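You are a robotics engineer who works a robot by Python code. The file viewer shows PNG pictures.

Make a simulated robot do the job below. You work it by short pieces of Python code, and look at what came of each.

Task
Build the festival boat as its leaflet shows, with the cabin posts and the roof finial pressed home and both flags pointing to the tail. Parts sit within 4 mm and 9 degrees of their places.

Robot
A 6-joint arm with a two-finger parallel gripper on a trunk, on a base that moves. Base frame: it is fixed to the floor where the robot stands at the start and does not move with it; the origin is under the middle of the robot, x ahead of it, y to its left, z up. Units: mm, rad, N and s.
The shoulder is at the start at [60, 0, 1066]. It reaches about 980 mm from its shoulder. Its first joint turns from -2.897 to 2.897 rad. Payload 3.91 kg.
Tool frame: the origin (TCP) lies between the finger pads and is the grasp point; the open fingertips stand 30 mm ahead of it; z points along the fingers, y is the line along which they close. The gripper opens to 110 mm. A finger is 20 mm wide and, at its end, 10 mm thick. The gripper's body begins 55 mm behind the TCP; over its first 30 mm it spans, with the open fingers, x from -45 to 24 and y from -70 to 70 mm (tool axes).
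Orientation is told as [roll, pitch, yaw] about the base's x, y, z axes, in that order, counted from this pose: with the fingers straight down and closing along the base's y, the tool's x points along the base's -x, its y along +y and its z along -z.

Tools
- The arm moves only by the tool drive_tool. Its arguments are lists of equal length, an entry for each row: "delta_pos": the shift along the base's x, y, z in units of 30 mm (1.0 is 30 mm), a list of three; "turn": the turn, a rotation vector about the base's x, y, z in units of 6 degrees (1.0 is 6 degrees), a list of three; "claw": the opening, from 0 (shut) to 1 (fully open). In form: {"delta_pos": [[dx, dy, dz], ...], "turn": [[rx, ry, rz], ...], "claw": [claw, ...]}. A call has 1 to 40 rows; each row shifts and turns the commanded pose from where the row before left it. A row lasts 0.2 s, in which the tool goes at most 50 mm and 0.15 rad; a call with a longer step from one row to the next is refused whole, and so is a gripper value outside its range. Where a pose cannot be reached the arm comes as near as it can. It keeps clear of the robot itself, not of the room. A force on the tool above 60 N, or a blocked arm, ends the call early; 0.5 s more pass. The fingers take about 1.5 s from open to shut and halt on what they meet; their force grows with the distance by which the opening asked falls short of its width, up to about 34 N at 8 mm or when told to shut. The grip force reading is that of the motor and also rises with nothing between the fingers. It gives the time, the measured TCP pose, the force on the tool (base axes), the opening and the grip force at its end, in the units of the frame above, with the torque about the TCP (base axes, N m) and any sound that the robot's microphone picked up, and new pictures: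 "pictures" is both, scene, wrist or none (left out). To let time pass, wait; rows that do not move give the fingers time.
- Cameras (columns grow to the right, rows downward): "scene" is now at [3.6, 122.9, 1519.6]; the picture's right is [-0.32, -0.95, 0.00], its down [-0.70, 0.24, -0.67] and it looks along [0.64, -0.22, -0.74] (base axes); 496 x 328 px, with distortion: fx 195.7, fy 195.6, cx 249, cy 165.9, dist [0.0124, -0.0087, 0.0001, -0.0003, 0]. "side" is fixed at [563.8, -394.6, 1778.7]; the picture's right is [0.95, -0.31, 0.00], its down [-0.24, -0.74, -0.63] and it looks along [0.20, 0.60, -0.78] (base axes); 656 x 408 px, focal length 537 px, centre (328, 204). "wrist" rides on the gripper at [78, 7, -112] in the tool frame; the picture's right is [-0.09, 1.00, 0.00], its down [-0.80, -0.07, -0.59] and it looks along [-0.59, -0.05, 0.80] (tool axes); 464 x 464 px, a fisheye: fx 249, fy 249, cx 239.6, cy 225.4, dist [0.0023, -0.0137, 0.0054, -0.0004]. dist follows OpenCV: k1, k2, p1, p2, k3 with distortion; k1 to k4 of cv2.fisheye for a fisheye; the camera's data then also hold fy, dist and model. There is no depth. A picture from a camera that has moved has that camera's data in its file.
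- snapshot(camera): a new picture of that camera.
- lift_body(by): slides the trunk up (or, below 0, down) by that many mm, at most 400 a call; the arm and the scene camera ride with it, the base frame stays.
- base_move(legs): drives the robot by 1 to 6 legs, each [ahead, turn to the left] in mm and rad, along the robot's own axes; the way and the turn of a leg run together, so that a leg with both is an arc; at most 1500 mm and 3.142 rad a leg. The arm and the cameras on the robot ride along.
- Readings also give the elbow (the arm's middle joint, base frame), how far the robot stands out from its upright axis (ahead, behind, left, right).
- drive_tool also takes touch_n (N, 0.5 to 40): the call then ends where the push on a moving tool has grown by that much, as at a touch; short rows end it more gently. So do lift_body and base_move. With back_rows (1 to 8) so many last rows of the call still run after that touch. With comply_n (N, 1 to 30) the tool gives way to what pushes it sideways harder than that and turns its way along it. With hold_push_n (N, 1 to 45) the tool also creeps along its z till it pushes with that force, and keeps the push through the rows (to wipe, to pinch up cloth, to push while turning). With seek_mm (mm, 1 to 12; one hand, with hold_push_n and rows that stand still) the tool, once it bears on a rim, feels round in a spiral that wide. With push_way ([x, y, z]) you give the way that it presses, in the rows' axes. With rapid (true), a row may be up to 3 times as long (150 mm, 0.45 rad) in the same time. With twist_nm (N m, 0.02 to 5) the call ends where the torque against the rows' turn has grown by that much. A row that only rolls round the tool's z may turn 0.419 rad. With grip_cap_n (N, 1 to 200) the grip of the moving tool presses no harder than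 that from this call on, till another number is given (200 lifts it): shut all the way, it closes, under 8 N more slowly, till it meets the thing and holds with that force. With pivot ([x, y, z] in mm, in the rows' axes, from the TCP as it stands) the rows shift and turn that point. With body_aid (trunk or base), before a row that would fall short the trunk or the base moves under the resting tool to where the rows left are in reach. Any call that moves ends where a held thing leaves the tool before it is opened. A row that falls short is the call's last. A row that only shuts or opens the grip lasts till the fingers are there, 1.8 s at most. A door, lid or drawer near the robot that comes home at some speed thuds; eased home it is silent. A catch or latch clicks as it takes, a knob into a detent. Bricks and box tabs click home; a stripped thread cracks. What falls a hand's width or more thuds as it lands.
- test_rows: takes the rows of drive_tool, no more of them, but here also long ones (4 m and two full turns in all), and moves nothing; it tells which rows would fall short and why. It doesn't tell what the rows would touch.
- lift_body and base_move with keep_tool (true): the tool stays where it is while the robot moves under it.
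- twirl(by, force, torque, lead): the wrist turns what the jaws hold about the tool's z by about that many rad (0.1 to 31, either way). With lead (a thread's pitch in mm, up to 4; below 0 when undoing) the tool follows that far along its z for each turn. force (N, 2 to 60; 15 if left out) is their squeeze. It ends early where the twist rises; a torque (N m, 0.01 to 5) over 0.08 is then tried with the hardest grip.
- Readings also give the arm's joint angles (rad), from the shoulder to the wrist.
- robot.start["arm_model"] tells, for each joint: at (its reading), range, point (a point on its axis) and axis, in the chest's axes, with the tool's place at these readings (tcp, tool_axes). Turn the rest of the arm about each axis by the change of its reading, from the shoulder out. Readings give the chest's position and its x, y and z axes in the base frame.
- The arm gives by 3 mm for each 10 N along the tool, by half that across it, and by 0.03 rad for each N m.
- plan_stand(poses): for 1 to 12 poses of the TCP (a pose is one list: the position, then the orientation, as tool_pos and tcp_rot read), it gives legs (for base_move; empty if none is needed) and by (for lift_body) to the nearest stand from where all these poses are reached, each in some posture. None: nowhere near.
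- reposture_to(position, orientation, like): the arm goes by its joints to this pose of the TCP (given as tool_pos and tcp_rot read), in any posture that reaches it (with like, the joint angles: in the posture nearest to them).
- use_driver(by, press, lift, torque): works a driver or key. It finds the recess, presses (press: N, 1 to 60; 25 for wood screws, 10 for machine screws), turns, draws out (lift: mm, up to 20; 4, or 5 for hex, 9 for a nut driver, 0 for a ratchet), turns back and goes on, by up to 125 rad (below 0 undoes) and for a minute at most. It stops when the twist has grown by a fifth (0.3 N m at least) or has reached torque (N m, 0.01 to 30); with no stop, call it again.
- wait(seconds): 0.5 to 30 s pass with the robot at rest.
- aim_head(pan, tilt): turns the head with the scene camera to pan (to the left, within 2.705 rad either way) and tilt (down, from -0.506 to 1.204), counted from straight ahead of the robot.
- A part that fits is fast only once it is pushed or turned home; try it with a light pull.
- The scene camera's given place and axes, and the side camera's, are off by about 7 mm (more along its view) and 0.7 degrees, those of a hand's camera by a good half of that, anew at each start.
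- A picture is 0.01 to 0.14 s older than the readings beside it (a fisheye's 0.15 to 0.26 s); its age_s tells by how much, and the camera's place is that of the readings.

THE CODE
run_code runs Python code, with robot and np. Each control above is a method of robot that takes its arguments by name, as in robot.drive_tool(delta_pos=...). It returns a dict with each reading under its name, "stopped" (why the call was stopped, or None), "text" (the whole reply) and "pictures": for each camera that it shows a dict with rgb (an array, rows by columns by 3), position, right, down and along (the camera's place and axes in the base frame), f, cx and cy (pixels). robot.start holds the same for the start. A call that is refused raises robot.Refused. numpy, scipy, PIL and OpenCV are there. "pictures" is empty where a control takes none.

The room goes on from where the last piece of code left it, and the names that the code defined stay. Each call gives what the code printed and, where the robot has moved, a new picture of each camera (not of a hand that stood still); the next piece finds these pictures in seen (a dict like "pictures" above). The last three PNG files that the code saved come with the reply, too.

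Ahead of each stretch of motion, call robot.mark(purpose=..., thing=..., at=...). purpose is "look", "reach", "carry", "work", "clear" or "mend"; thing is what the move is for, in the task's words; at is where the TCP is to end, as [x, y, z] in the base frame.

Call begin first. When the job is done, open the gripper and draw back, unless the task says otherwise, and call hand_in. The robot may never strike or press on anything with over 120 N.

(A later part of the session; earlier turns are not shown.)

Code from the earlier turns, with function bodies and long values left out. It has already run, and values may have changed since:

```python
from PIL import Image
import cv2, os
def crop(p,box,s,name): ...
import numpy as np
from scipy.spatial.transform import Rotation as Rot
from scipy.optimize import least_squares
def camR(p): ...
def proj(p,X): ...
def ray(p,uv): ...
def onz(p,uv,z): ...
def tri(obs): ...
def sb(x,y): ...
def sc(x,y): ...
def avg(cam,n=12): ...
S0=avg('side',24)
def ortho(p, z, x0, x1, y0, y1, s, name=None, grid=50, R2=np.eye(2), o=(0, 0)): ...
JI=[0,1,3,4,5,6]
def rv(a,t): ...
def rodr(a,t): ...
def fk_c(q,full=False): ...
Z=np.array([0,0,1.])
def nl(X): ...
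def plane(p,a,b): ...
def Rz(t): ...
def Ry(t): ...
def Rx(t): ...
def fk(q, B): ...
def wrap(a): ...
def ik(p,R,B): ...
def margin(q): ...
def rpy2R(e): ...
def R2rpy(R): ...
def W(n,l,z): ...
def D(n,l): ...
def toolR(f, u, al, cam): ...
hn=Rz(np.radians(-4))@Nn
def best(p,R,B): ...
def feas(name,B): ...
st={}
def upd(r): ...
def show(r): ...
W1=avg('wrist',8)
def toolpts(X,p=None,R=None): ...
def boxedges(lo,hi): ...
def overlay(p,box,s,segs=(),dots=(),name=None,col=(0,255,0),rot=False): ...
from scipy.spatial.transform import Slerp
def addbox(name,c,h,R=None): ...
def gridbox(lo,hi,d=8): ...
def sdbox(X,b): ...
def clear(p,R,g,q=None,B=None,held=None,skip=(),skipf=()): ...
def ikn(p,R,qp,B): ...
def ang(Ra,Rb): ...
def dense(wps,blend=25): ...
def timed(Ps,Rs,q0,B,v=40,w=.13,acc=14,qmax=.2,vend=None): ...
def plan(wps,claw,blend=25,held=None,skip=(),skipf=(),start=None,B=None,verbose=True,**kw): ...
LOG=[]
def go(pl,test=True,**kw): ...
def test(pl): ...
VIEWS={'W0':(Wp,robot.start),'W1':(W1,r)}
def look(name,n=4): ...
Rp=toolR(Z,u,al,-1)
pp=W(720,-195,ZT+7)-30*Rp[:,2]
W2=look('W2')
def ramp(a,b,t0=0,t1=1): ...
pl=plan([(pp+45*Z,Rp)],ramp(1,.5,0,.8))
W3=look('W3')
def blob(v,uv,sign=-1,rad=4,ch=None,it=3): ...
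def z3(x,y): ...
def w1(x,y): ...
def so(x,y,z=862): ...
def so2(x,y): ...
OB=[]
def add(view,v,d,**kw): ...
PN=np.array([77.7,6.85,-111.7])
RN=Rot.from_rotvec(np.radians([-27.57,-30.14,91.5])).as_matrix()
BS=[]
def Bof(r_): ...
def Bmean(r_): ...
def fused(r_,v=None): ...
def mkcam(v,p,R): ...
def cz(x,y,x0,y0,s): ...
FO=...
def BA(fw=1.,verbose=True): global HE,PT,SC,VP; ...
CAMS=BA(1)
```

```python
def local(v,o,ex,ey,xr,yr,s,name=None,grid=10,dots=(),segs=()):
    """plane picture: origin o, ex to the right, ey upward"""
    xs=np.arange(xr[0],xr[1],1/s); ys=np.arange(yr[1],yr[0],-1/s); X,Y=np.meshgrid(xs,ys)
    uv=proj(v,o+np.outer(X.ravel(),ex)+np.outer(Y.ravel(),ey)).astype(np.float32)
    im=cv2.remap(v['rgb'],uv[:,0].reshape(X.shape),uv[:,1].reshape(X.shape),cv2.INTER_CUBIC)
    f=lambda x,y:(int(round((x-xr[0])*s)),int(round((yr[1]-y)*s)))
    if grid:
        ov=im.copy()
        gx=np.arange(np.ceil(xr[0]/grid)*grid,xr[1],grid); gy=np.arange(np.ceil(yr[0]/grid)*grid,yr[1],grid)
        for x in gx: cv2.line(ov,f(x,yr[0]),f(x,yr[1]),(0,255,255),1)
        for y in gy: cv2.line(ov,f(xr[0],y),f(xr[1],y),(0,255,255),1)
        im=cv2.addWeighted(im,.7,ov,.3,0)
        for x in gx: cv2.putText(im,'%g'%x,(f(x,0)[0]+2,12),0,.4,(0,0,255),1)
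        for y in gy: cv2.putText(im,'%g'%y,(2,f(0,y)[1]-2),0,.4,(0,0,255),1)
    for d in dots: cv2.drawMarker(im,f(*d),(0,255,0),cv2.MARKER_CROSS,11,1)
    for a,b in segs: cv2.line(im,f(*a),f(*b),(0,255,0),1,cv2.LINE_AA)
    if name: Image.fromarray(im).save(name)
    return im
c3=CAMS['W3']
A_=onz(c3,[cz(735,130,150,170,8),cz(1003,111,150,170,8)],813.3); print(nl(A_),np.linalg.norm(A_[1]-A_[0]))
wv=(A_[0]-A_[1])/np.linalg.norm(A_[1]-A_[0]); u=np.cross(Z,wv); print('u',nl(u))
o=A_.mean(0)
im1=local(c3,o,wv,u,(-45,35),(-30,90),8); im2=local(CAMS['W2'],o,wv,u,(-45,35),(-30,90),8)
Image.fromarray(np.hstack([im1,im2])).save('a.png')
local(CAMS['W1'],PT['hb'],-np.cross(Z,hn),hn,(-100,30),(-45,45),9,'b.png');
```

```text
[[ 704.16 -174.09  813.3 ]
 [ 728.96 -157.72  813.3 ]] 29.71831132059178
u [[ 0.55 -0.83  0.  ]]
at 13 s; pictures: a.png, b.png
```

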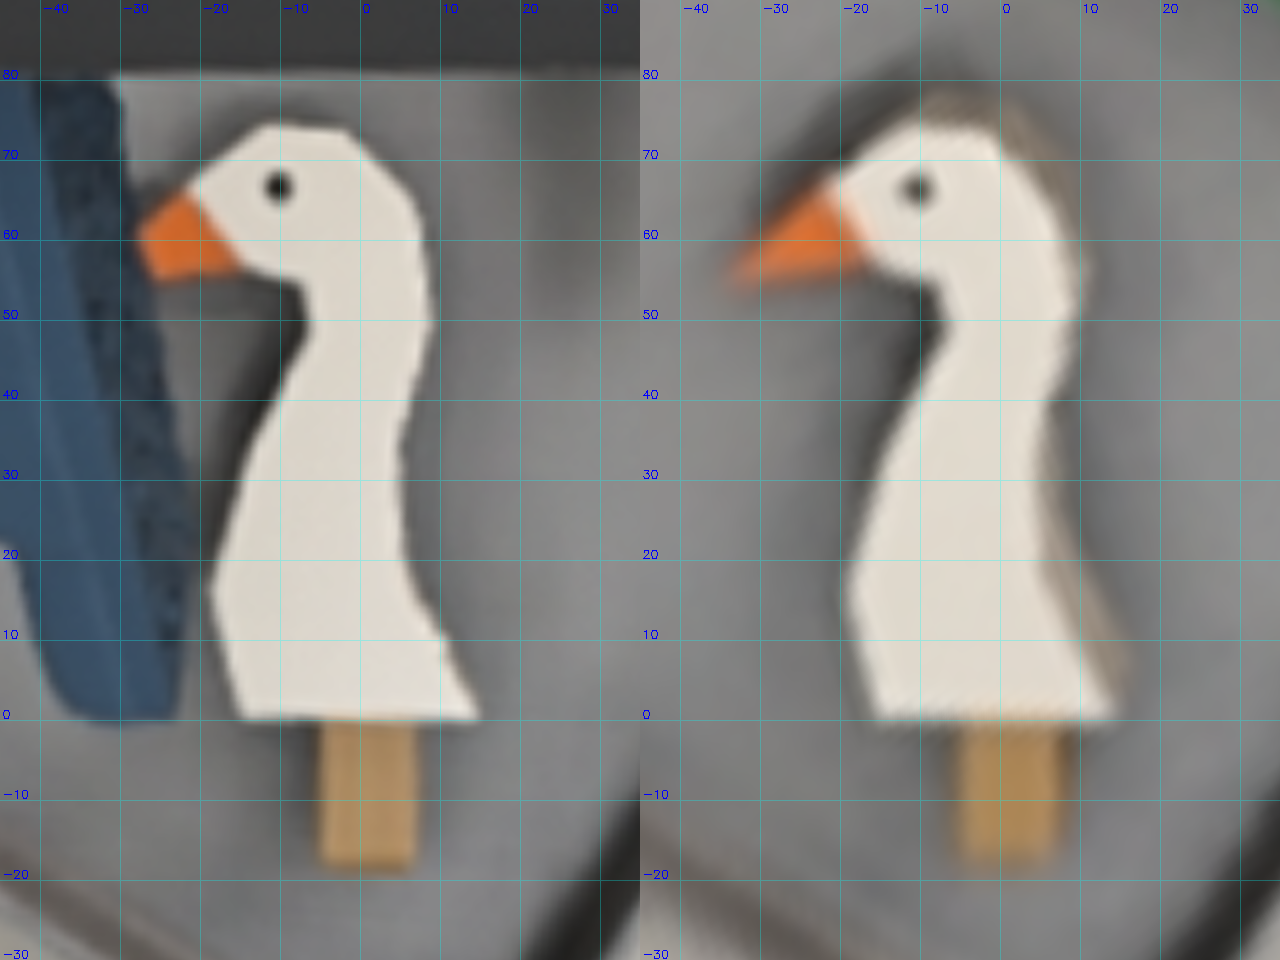

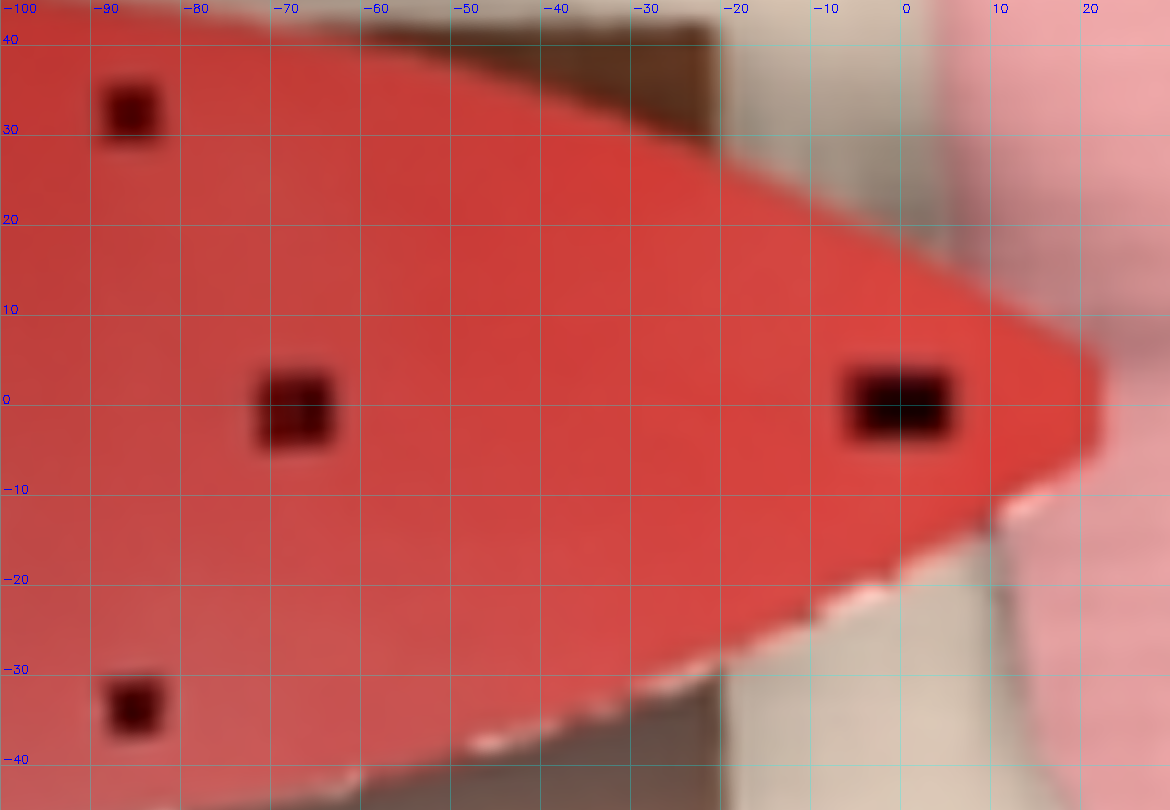

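```python
def upd(r):
    BS.append(Bof(r)); v=r['pictures'].get('wrist') if r.get('pictures') else None
    st['p'],st['R']=fused(r,v); st['q']=np.array(r['joint angles'])[JI]; st['B']=tuple(Bmean(r)); st['open']=r['opening']; st['r']=r; return r
def wcam(v,p=None,R=None):
    p=st['p'] if p is None else p; R=st['R'] if R is None else R
    return mkcam(v,p+R@HE[0],R@HE[1])
def look(name,n=4):
    v=avg('wrist',n); VIEWS[name]=(v,st['r']); st['p'],st['R']=fused(st['r'],v); return wcam(v)
st['p'],st['R']=VP['W3']; st['B']=tuple(Bmean(st['r']))
# thickness from the side face seen in W2
c2=CAMS['W2']; top=o+14.3*wv; app=o+17*wv+7*u; d=app-c2['position']; hz=np.linalg.norm((top-app)[:2]); print('thick',hz*abs(d[2])/np.linalg.norm(d[:2]), nl(c2['position']))
ZT=801.5; ZD=848.1
hx=PT['hb']-PT['ht']; hx[2]=0; hx/=np.linalg.norm(hx); hn=np.cross(Z,hx); print(nl(hx),nl(hn))
addbox('table',W(735,-600,ZT-20),(300,1200,20)); addbox('hull',np.r_[((PT['hb']+PT['ht'])/2)[:2],ZD-23],(50,177,23),np.c_[hn,-hx,Z])
addbox('rack',W(962,-240,ZT+8),(15,88,8))
for i,l in enumerate((-174,-218,-262,-306)): addbox('post%d'%i,W(962,l,ZT+42),(6,6,42))
FW=9.
def grasp_pose(apex,a,al,cam=-1):
    R=toolR(Z,a,al,cam); corner=np.array([FW*cam,0,30.])   # lowest fingertip corner
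    if (R@corner)[2]>(R@(corner*[-1,1,1]))[2]: corner[0]*=-1
    return apex-R@corner,R
def place_pose(pg,Rg,Po,PR,To,TR):  # part frame (Po,PR) -> target frame (To,TR)
    M=TR@PR.T; return To+M@(pg-Po),M@Rg
t_=np.radians(11.8); a_=u*np.cos(t_)-wv*np.sin(t_); b_=wv*np.cos(t_)+u*np.sin(t_)
Po=o+1*wv; Po[2]=807.3; PR=np.c_[wv,u,Z]
TR=np.c_[-hx,Z,np.cross(-hx,Z)]; print('f',nl(TR[:,2]))
for ald in (38,42,46,50):
    apex=o+21.5*a_-1.55*b_; apex[2]=ZT+.7
    pg,Rg=grasp_pose(apex,a_,np.radians(ald)); pq,Rq=place_pose(pg,Rg,Po,PR,PT['hb'],TR)
    print(ald,nl(pg),ik(pg,Rg,st['B'])[0],ik(pq,Rq,st['B'])[0],ik(pq+40*Z,Rq,st['B'])[0],clear(pq,Rq,26)[:2])
```

```text
thick 11.358278243667202 [[ 758.65 -387.25 1135.31]]
[[-0.06 -1.    0.  ]] [[ 1.   -0.06 -0.  ]]
f [[ 1.   -0.06 -0.  ]]
38 [[ 740.99 -187.96  831.38]] [-0.18  0.98  1.48  0.57  1.18  0.59] [ 0.46  0.87  1.7  -0.2   1.48  2.75] [ 0.46  0.8   1.71 -0.2   1.55  2.73] [(2.4, 'fing', 'hull'), (48.0, 'fing', 'table')]
42 [[ 742.41 -189.38  830.52]] [-0.17  1.02  1.44  0.6   1.25  0.57] [ 0.47  0.84  1.73 -0.18  1.42  2.74] [ 0.47  0.76  1.74 -0.18  1.49  2.72] [(3.2, 'fing', 'hull'), (48.8, 'fing', 'table')]
46 [[ 743.79 -190.74  829.51]] [-0.15  1.05  1.4   0.63  1.31  0.55] [ 0.48  0.8   1.77 -0.16  1.36  2.72] [ 0.48  0.72  1.77 -0.16  1.42  2.71] [(4.1, 'fing', 'hull'), (49.7, 'fing', 'table')]
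50 [[ 745.12 -192.06  828.38]] [-0.14  1.09  1.36  0.66  1.38  0.54] [ 0.49  0.76  1.8  -0.14  1.29  2.71] [ 0.49  0.69  1.81 -0.14  1.36  2.7 ] [(5.1, 'fing', 'hull'), (50.7, 'fing', 'table')]
at 13 s; pictures: none, as the robot has not moved
```

```python
apex=o+21.5*a_-1.55*b_; apex[2]=ZT
pg,Rg=grasp_pose(apex,a_,np.radians(44))
robot.mark(purpose='reach',thing='swan head',at=pg.tolist())
pl=plan([(pg+18*Z,Rg),(pg+3.5*Z,Rg)],.42,blend=10,skipf=('table',),v=25,acc=10); r=go(pl)
def rows_lin(d,n,claw): return dict(delta_pos=[(np.array(d)/n/30).tolist()]*n,turn=[[0,0,0]]*n,claw=[claw]*n)
def creep(d,n,**kw):
    r=upd(robot.drive_tool(**rows_lin(d,n,st['claw']),**kw)); LOG.append(r); show(r); return r
c4=look('W4'); print(nl(st['p']-pg))
r=creep(-7*Z,12,touch_n=2.5,pictures='wrist')
print('corner z',toolpts([-FW,0,30]))
```

```text
rows 6 joint margin 0.72 min|q5| 1.19 q end [-0.16  1.03  1.42  0.61  1.28  0.56] clear [(39.6, ('body', 'table'), 6), (58.8, ('fing', 'leaflet'), 5), (72.8, ('body', 'leaflet'), 5), (76.1, ('neck', 'table'), 6)]
stop: None | t 14.7 nl [ 745.74 -190.32  832.62] F(nlz) [-0.22  1.83  1.  ] M [-0.01, 0.08, -0.03] open 45.9 grip 0.0 q [-0.16  1.03  1.41  0.61  1.29  0.56]
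    joints allow a turn about the tool's z of: [2.443, -3.491]
   off target nlz [ 2.63 -0.25 -0.21] deg 0.34
[[ 2.33 -0.53  3.51]]
stop: stopped in row 2: the force on the tool changed by as much as was asked; the commanded pose now lies on the row's line, as far along as the tool got | t 15.7 nl [ 745.58 -190.97  833.02] F(nlz) [-0.57  0.57  1.6 ] M [0.01, 0.01, -0.01] open 45.9 grip 0.0 q [-0.15  1.03  1.41  0.61  1.29  0.56]
    joints allow a turn about the tool's z of: [2.443, -3.491]
    stopped in row 2: the force on the tool changed by as much as was asked; the commanded pose now lies on the row's line, as far along as the tool got
corner z [[689.65 312.65 805.24]]
at 16 s; pictures: scene, wrist, side
```

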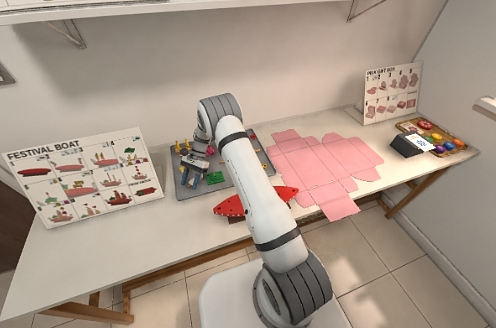

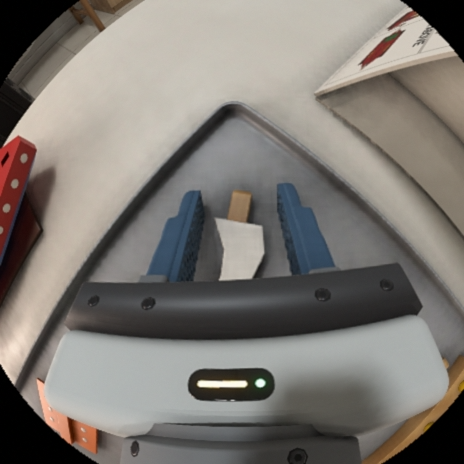

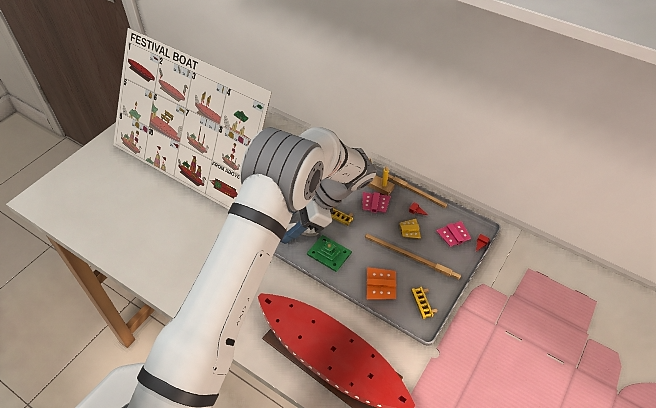

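```python
r=creep(-4*Z,8,touch_n=4.5,pictures='wrist')
print('corner z',toolpts([-FW,0,30]), nl(st['p']-pg)); print(r['text'])
```

```text
stop: stopped in row 5: the force on the tool changed by as much as was asked; the commanded pose now lies on the row's line, as far along as the tool got | t 17.1 nl [ 744.26 -190.13  832.59] F(nlz) [ 0.61 -1.49  1.3 ] M [0.0, -0.02, 0.0] open 45.9 grip 0.1 q [-0.16  1.03  1.42  0.61  1.29  0.56]
    joints allow a turn about the tool's z of: [2.443, -3.491]
    stopped in row 5: the force on the tool changed by as much as was asked; the commanded pose now lies on the row's line, as far along as the tool got
corner z [[688.14 312.48 804.78]] [[ 1.15 -0.06  3.26]]
time_s: 17.1
tool_pos: [702.9, 311.1, 832.2]
tcp_rot: [0.0, 0.77, -0.114]
force: [1.4, -0.8, 1.3]
moment: [0.0, -0.02, 0.0]
opening: 45.9
gripper_force: 0.1
joint angles: [-0.157, 1.03, 0.0, 1.415, 0.614, 1.288, 0.56]
elbow: [659.1, 105.1, 1241.9]
joints allow a turn about the tool's z of: [2.443, -3.491]
trunk travel left (down, up): [-491.0, 119.0]
robot x, y, heading: [363.0, -194.2, 0.643]
stands out: [744.0, 260.0, 263.0, 263.0]
chest position: [360.5, -194.8, 1065.9]
chest axes: [[0.7973, 0.6036, -0.0002], [-0.6036, 0.7973, 0.0], [0.0002, 0.0001, 1.0]]
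head pan, tilt: [-0.326, 0.836]
stopped in row 5: the force on the tool changed by as much as was asked; the commanded pose now lies on the row's line, as far along as the tool got
at 17 s; pictures: scene, wrist, side
```

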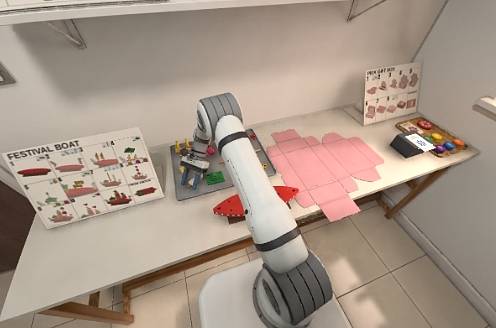

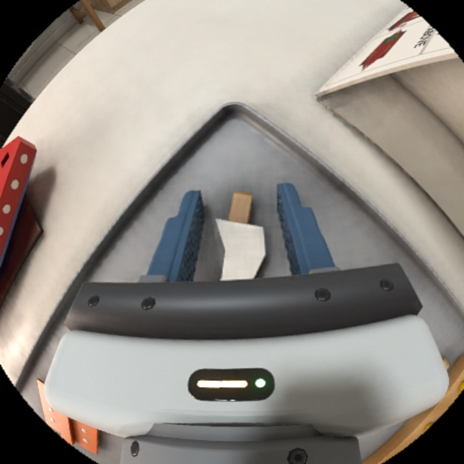

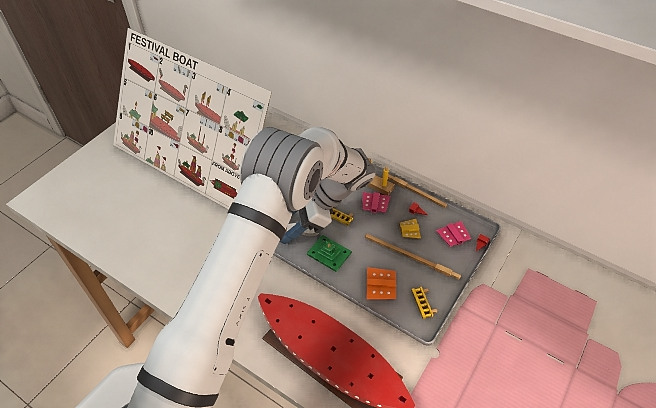

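```python
c5=look('W5')
ZTIP=804.8   # corner height (FW=9) at the touch
def grip(claw=0.,lift=0.,**kw):
    r=upd(robot.drive_tool(delta_pos=[[0,0,lift/30],[0,0,0]],turn=[[0,0,0]]*2,claw=[claw,claw],**kw)); st['claw']=claw; LOG.append(r); show(r); return r
r=grip(0,.6); c6=look('W6')
im1=local(c5,o,wv,u,(-35,35),(-30,45),9); im2=local(c6,o,wv,u,(-35,35),(-30,45),9)
Image.fromarray(np.hstack([im1,im2])).save('a.png')
crop(c6,(170,170,310,300),8,'b.png')
```

```text
stop: None | t 18.4 nl [ 743.66 -189.35  833.  ] F(nlz) [-0.23 -0.45  1.8 ] M [-0.04, 0.02, 0.0] open 10.8 grip 34.0 q [-0.16  1.03  1.42  0.61  1.29  0.56]
    joints allow a turn about the tool's z of: [2.443, -3.491]
at 18 s; pictures: scene, wrist, side, a.png, b.png
```

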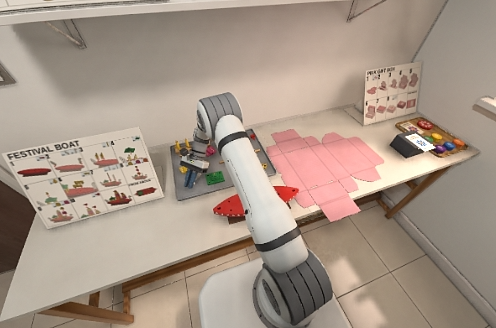

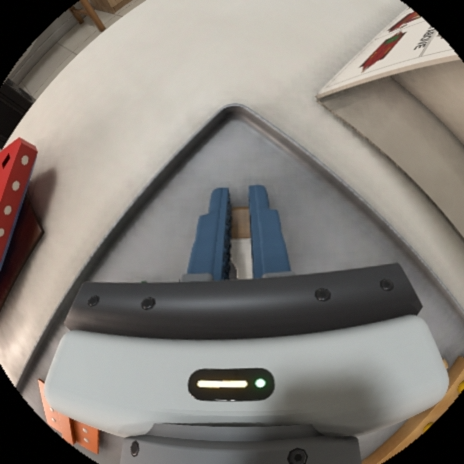

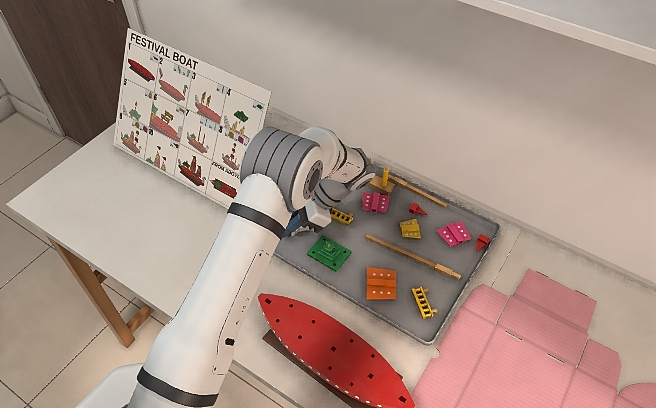

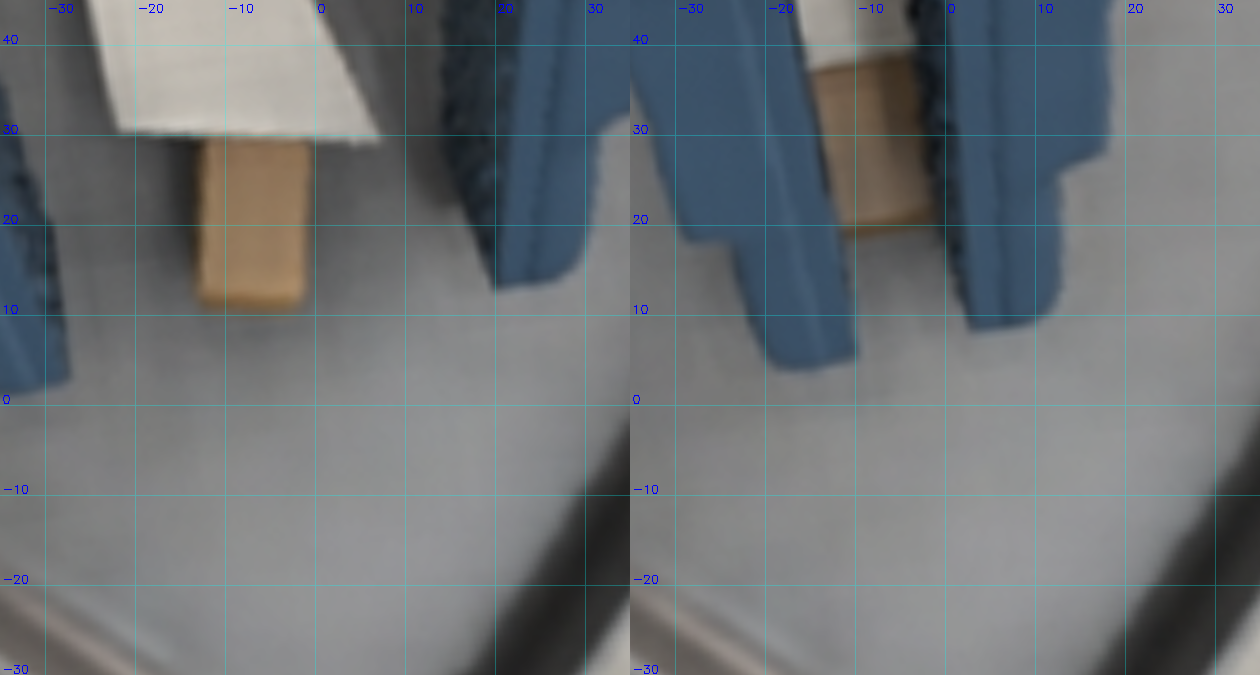

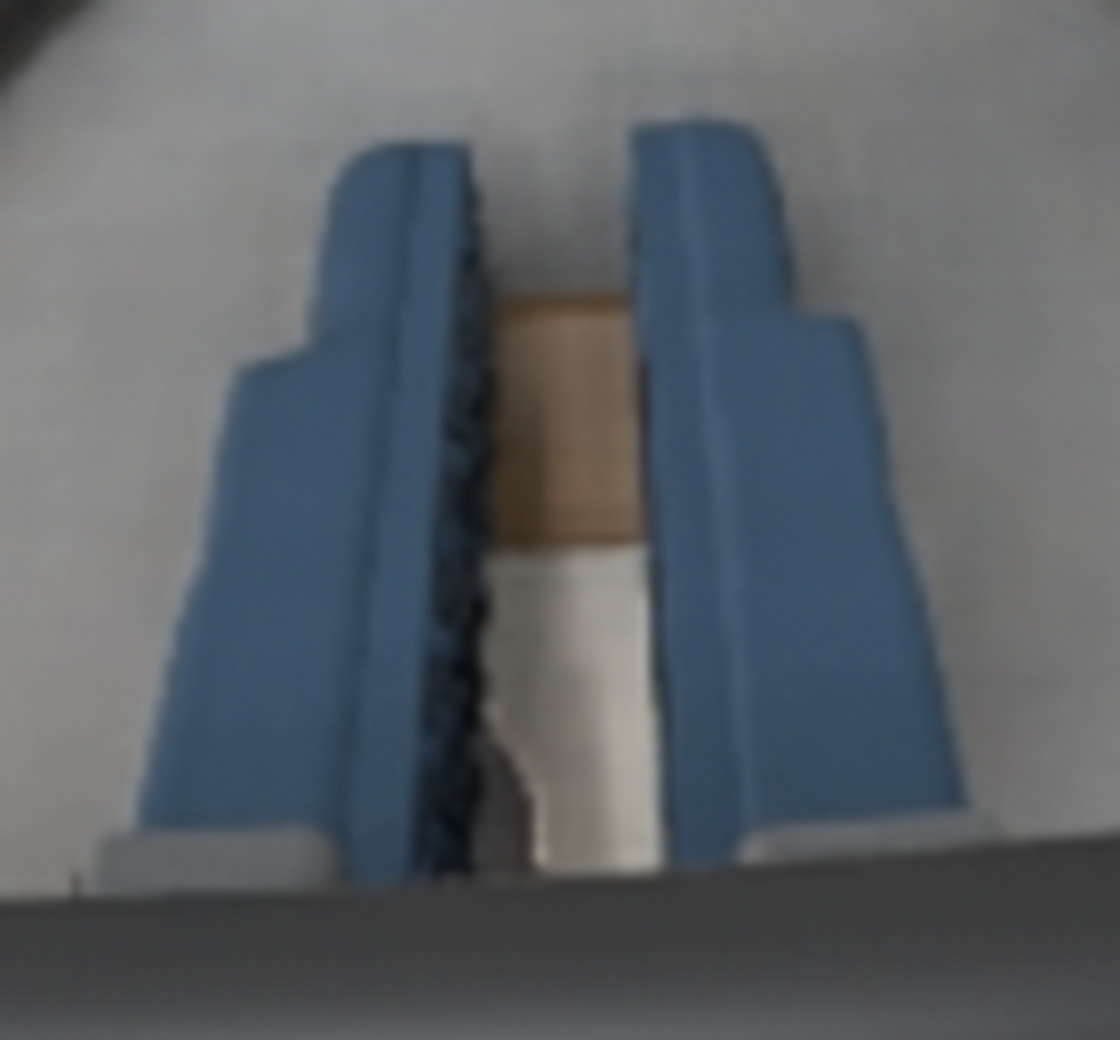

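```python
ims=[local(c,o*[1,1,0]+808*Z,wv,u,(-110,110),(-90,130),2.1,grid=20) for c in (c3,c4,c6)]
Image.fromarray(np.hstack(ims)).save('a.png')
Sn=avg('side',6); 
a=Image.fromarray(S0['rgb']).crop((240,180,370,280)).resize((650,500),Image.LANCZOS); b=Image.fromarray(Sn['rgb']).crop((240,180,370,280)).resize((650,500),Image.LANCZOS)
Image.fromarray(np.hstack([a,b])).save('b.png')
print(nl(o),nl(c3['position']),nl(c4['position']),nl(c6['position']))
print(LOG[-4]['text'])
```

```text
[[ 716.56 -165.91  813.3 ]] [[ 742.25 -216.67 1026.7 ]] [[ 762.8  -197.46  961.26]] [[ 760.74 -196.12  961.7 ]]
time_s: 14.7
tool_pos: [704.5, 311.4, 832.2]
tcp_rot: [0.0, 0.774, -0.112]
force: [-1.3, 1.3, 1.0]
moment: [-0.01, 0.08, -0.03]
opening: 45.9
gripper_force: 0.0
joint angles: [-0.157, 1.033, 0.0, 1.408, 0.614, 1.293, 0.56]
elbow: [660.0, 102.4, 1237.3]
joints allow a turn about the tool's z of: [2.443, -3.491]
trunk travel left (down, up): [-491.0, 119.0]
robot x, y, heading: [363.0, -194.3, 0.643]
stands out: [745.0, 260.0, 263.0, 263.0]
chest position: [360.4, -194.8, 1066.0]
chest axes: [[0.7973, 0.6036, -0.0002], [-0.6036, 0.7973, 0.0], [0.0001, 0.0001, 1.0]]
head pan, tilt: [-0.326, 0.836]
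at 18 s; pictures: a.png, b.png
```

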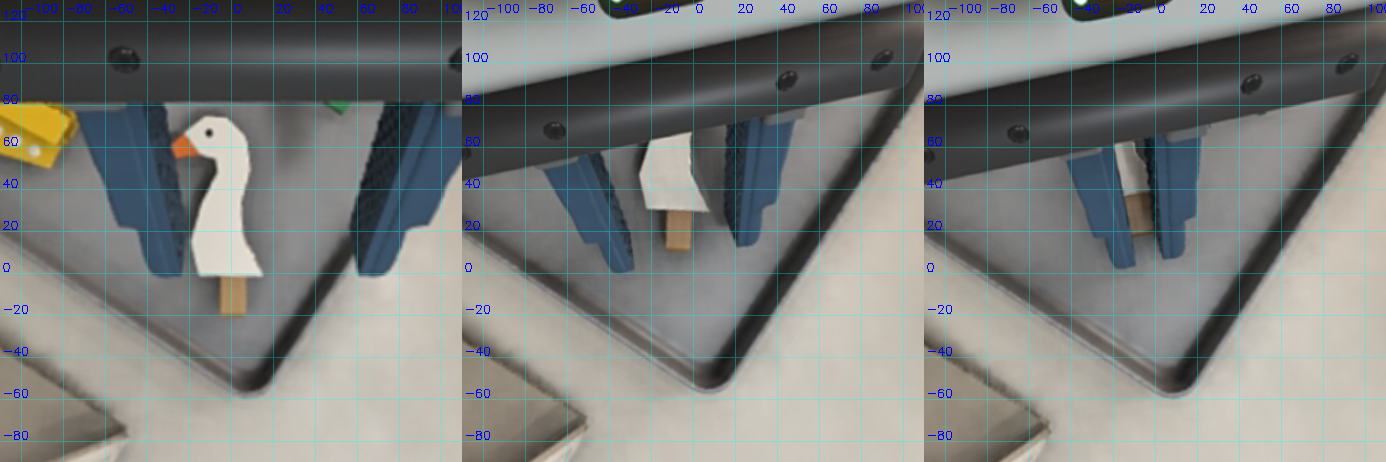

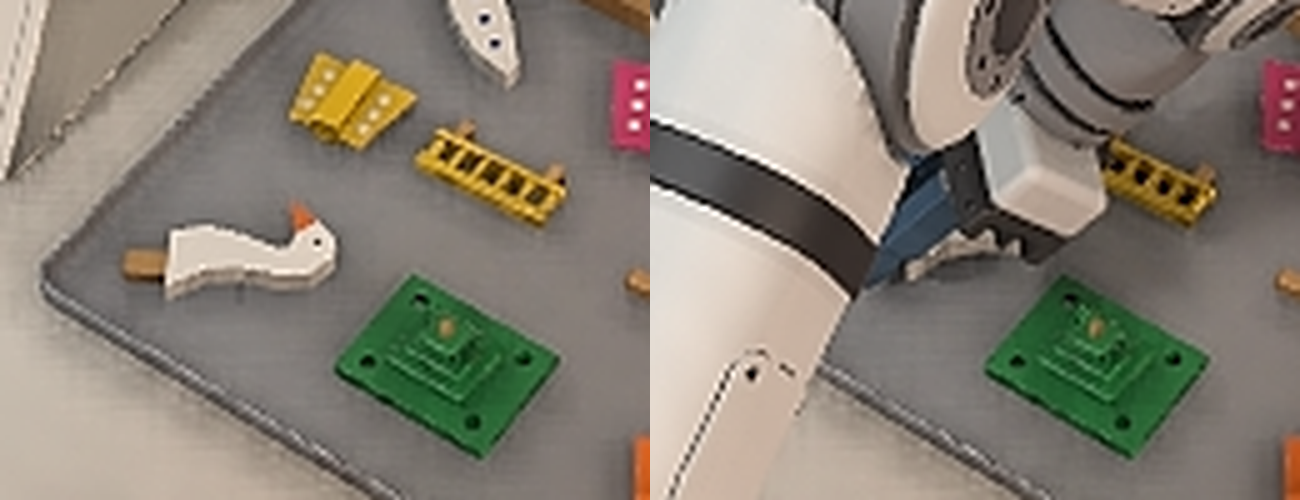

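```python
def frame2(o,wv,u,x,y,deg):
    t=np.radians(deg); return o+x*wv+y*u, wv*np.cos(t)+u*np.sin(t), u*np.cos(t)-wv*np.sin(t)
o2,w2,u2=frame2(o,wv,u,-10.3,37.8,11)
def swan_grasp(o,wv,u):
    a_=u*np.cos(t_)-wv*np.sin(t_); b_=wv*np.cos(t_)+u*np.sin(t_)
    apex=o+21.5*a_-1.55*b_; apex[2]=ZTIP+.5
    return grasp_pose(apex,a_,np.radians(44))
ZT=804.; addbox('table',W(735,-600,ZT-20),(300,1200,20))
pg,Rg=swan_grasp(o2,w2,u2)
robot.mark(purpose='mend',thing='swan head',at=pg.tolist())
r=grip(.44,1.5)
pl=plan([((st['p']+pg)/2+3*Z,Slerp([0,1],Rot.from_matrix([st['R'],Rg]))(.5).as_matrix()),(pg+2*Z,Rg)],.44,blend=15,skipf=('table',),v=14,acc=7); r=go(pl)
c7=look('W7'); local(c7,o2,w2,u2,(-45,45),(-30,60),11,'a.png');
```

```text
stop: None | t 19.2 nl [ 743.24 -189.3   834.31] F(nlz) [-0.17  0.26  0.6 ] M [0.02, -0.01, 0.04] open 49.0 grip 0.0 q [-0.16  1.03  1.42  0.61  1.29  0.56]
    joints allow a turn about the tool's z of: [2.443, -3.491]
rows 5 joint margin 0.53 min|q5| 1.29 q end [-0.15  1.13  1.17  0.48  1.48  0.51] clear [(39.0, ('body', 'table'), 1), (59.5, ('fing', 'leaflet'), 1), (60.1, ('wrist', 'post3'), 5), (61.7, ('wrist', 'post2'), 5)]
stop: None | t 20.6 nl [ 776.81 -210.82  834.89] F(nlz) [0.53 0.35 0.2 ] M [-0.01, 0.01, -0.02] open 49.0 grip 0.0 q [-0.15  1.13  1.17  0.48  1.48  0.52]
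    joints allow a turn about the tool's z of: [2.443, -3.491]
   off target nlz [ 0.16 -0.39 -0.25] deg 0.29
at 21 s; pictures: scene, wrist, side, a.png
```

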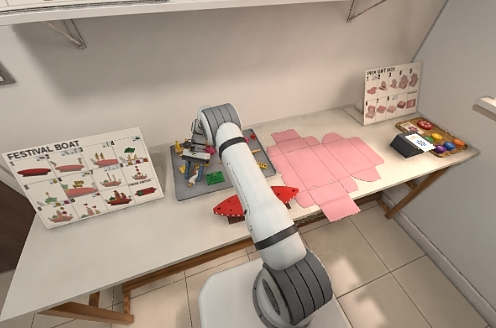

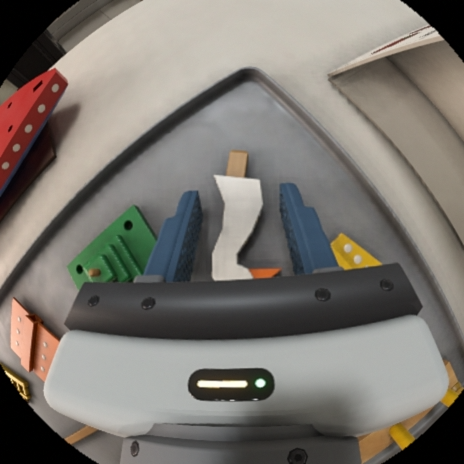

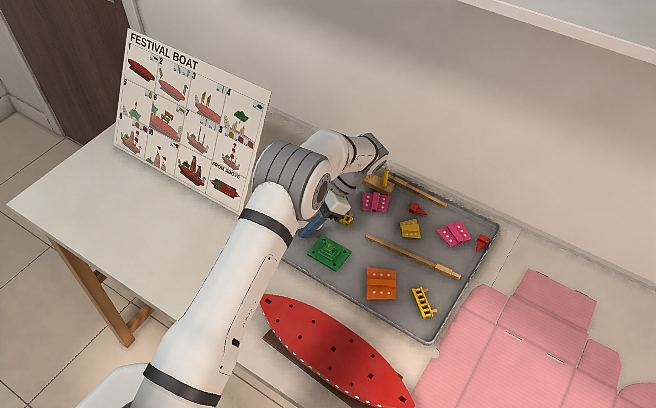

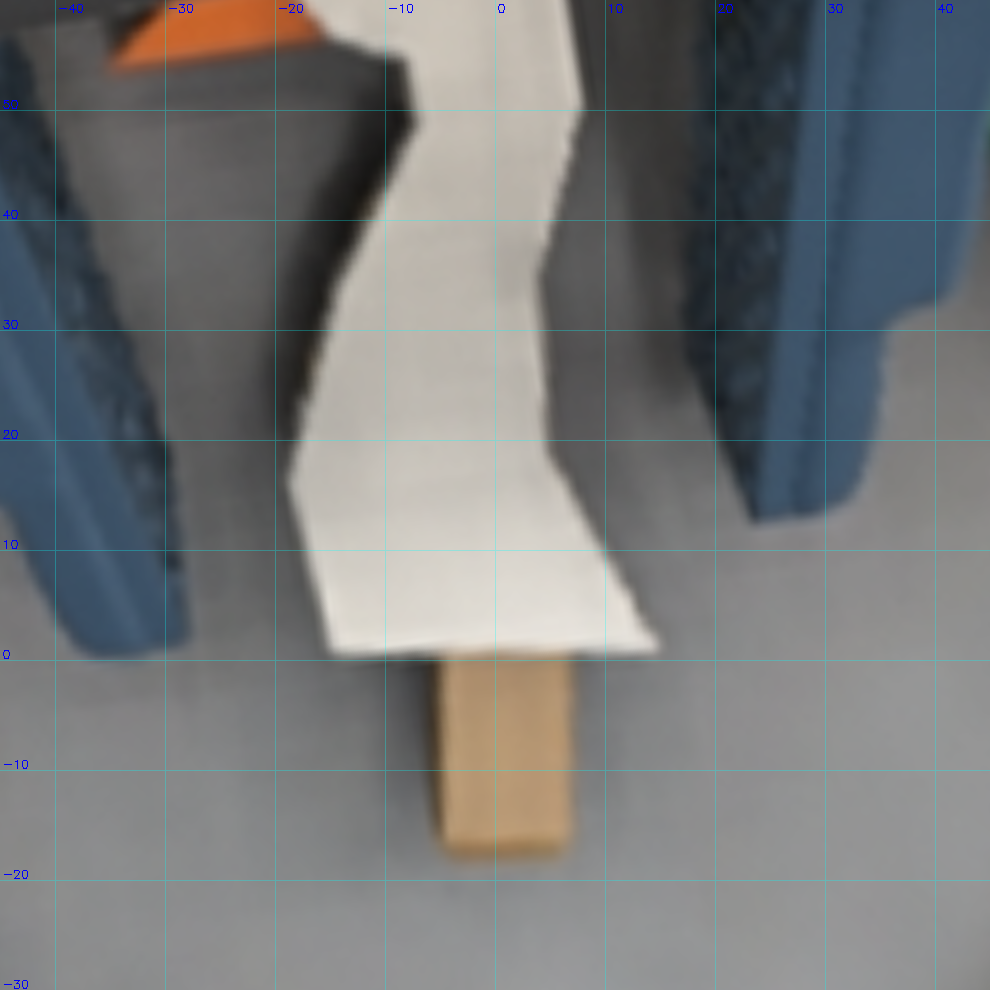

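```python
def grip_at(p,claw=0.,**kw):
    d=(p-st['p'])/30
    r=upd(robot.drive_tool(delta_pos=[d.tolist(),[0,0,0],[0,0,0]],turn=[[0,0,0]]*3,claw=[st['claw'],claw,claw],**kw)); st['claw']=claw; LOG.append(r); show(r); return r
r=grip_at(pg+.6*u2-.8*w2)
c8=look('W8'); print(nl(st['p']-pg)); local(c8,o2,w2,u2,(-45,45),(-30,60),11,'a.png');
```

```text
stop: None | t 21.7 nl [ 777.33 -210.07  834.24] F(nlz) [ 0.41 -0.45  1.8 ] M [0.03, 0.02, 0.0] open 24.6 grip 34.6 q [-0.15  1.14  1.17  0.48  1.48  0.52]
    mean force: [-0.1, 0.06, 0.67]
    joints allow a turn about the tool's z of: [2.443, -3.491]
[[0.76 0.55 0.85]]
at 22 s; pictures: scene, wrist, side, a.png
```

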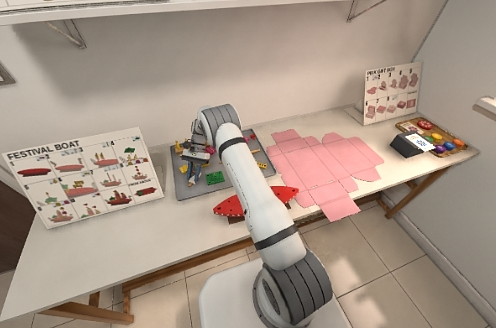

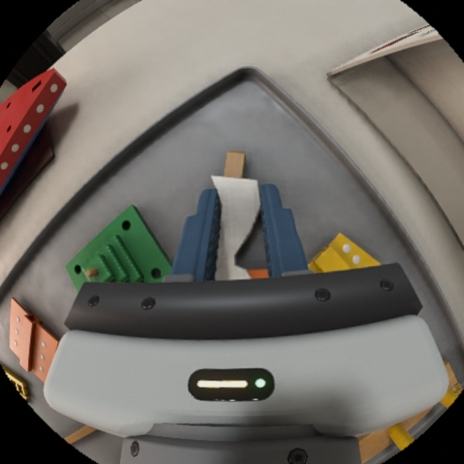

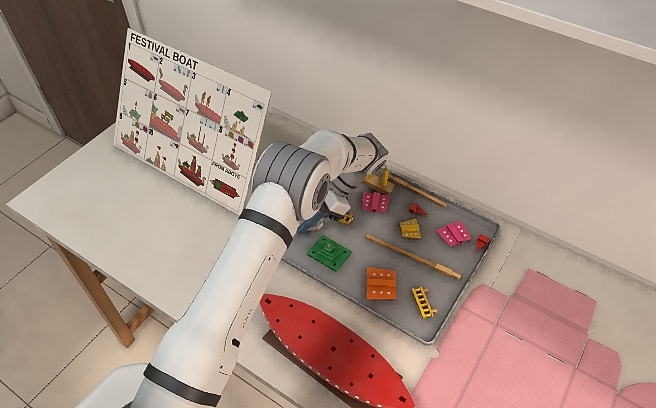

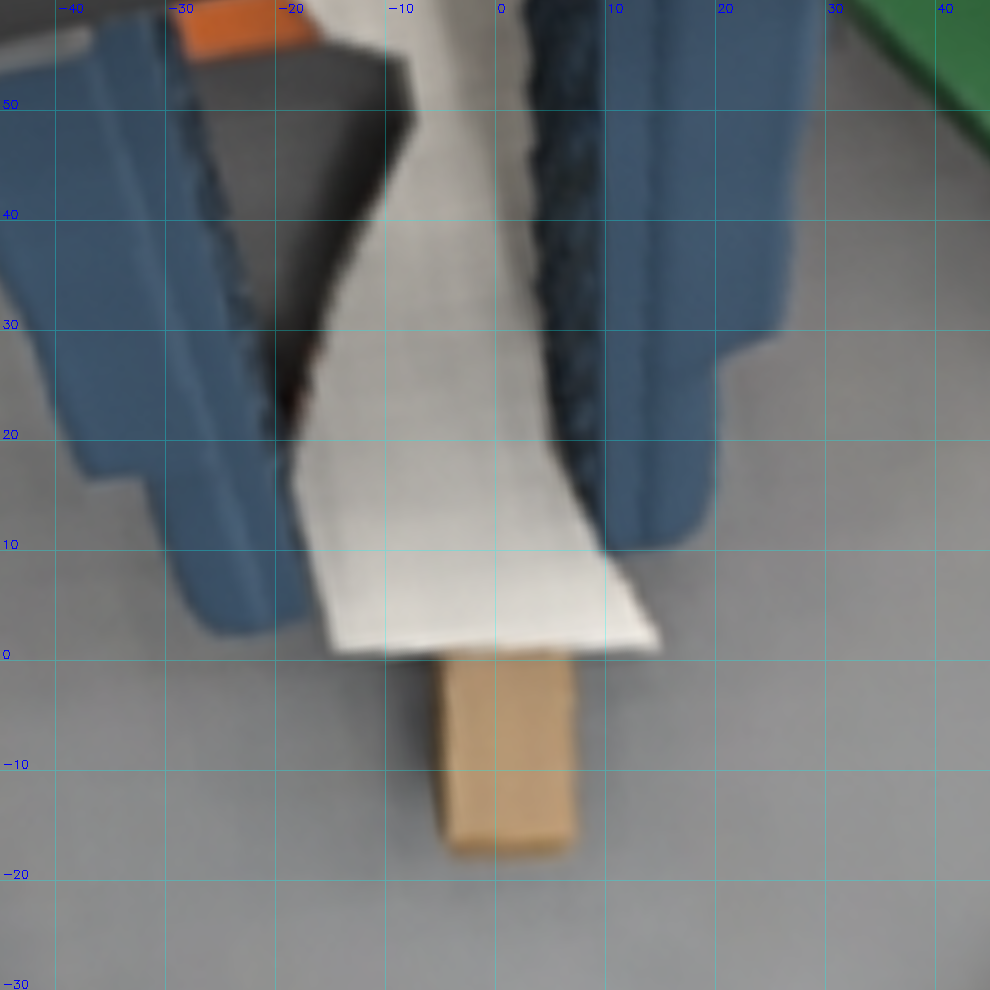

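```python
def inhand(Po,PR): return st['R'].T@(Po-st['p']), st['R'].T@PR
def tool_for(H,To,TR): R=TR@H[1].T; return To-R@H[0],R
def heldpts(H,*boxes): return np.vstack([gridbox(lo,hi,6) for lo,hi in boxes])@H[1].T+H[0]
def mid(Ra,Rb,t=.5): return Slerp([0,1],Rot.from_matrix([Ra,Rb]))(t).as_matrix()
Po,w3,u3=frame2(o2,w2,u2,1.2,.9,.4); Po[2]=808.5
H=inhand(Po,np.c_[w3,u3,Z]); HP=heldpts(H,((-6,-18,-4),(6,0,4)),((-19,0,-5),(15,75,5)),((-35,53,-5),(-15,68,5)))
TR=np.c_[-hx,Z,hn]; pq,Rq=tool_for(H,PT['hb'],TR)
p1=st['p']+45*Z
pl=plan([(p1,st['R']),((p1+pq+60*Z)/2+40*Z,mid(st['R'],Rq)),(pq+55*Z,Rq),(pq+26*Z,Rq)],0,held=HP,blend=30); test(pl)
robot.mark(purpose='carry',thing='swan head',at=pq.tolist())
r=go(pl); c9=look('W9')
def pegsegs(H,*boxes):
    return [(toolpts(H[0]+H[1]@a)[0],toolpts(H[0]+H[1]@b)[0]) for lo,hi in boxes for a,b in boxedges(lo,hi)]
def holesegs(c,a,b):
    q=[c+sx*a*hx+sy*b*hn for sx,sy in((1,1),(1,-1),(-1,-1),(-1,1))]; return [(q[i],q[(i+1)%4]) for i in range(4)]
overlay(c9,(170,90,310,230),8,pegsegs(H,((-6,-18,-4),(6,0,4)))+holesegs(PT['hb'],6.3,4.3),name='a.png',rot=True);
```

```text
rows 25 joint margin 0.27 min|q5| 1.43 q end [ 0.47  0.77  1.75 -0.17  1.43  2.73] clear [(8.0, ('held', 'hull'), 25), (8.1, ('held', 'table'), 1), (10.0, ('fing', 'table'), 1), (28.7, ('fing', 'hull'), 25)]
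every row is in reach
stop: None | t 27.2 nl [ 564.34 -599.93  908.43] F(nlz) [ 1.12  0.13 -0.7 ] M [0.02, 0.0, -0.01] open 24.6 grip 33.4 q [ 0.47  0.77  1.75 -0.18  1.43  2.73]
    joints allow a turn about the tool's z of: [0.175, -5.585]
   off target nlz [-1.05 -0.04  0.21] deg 0.38
at 27 s; pictures: scene, wrist, side, a.png
```

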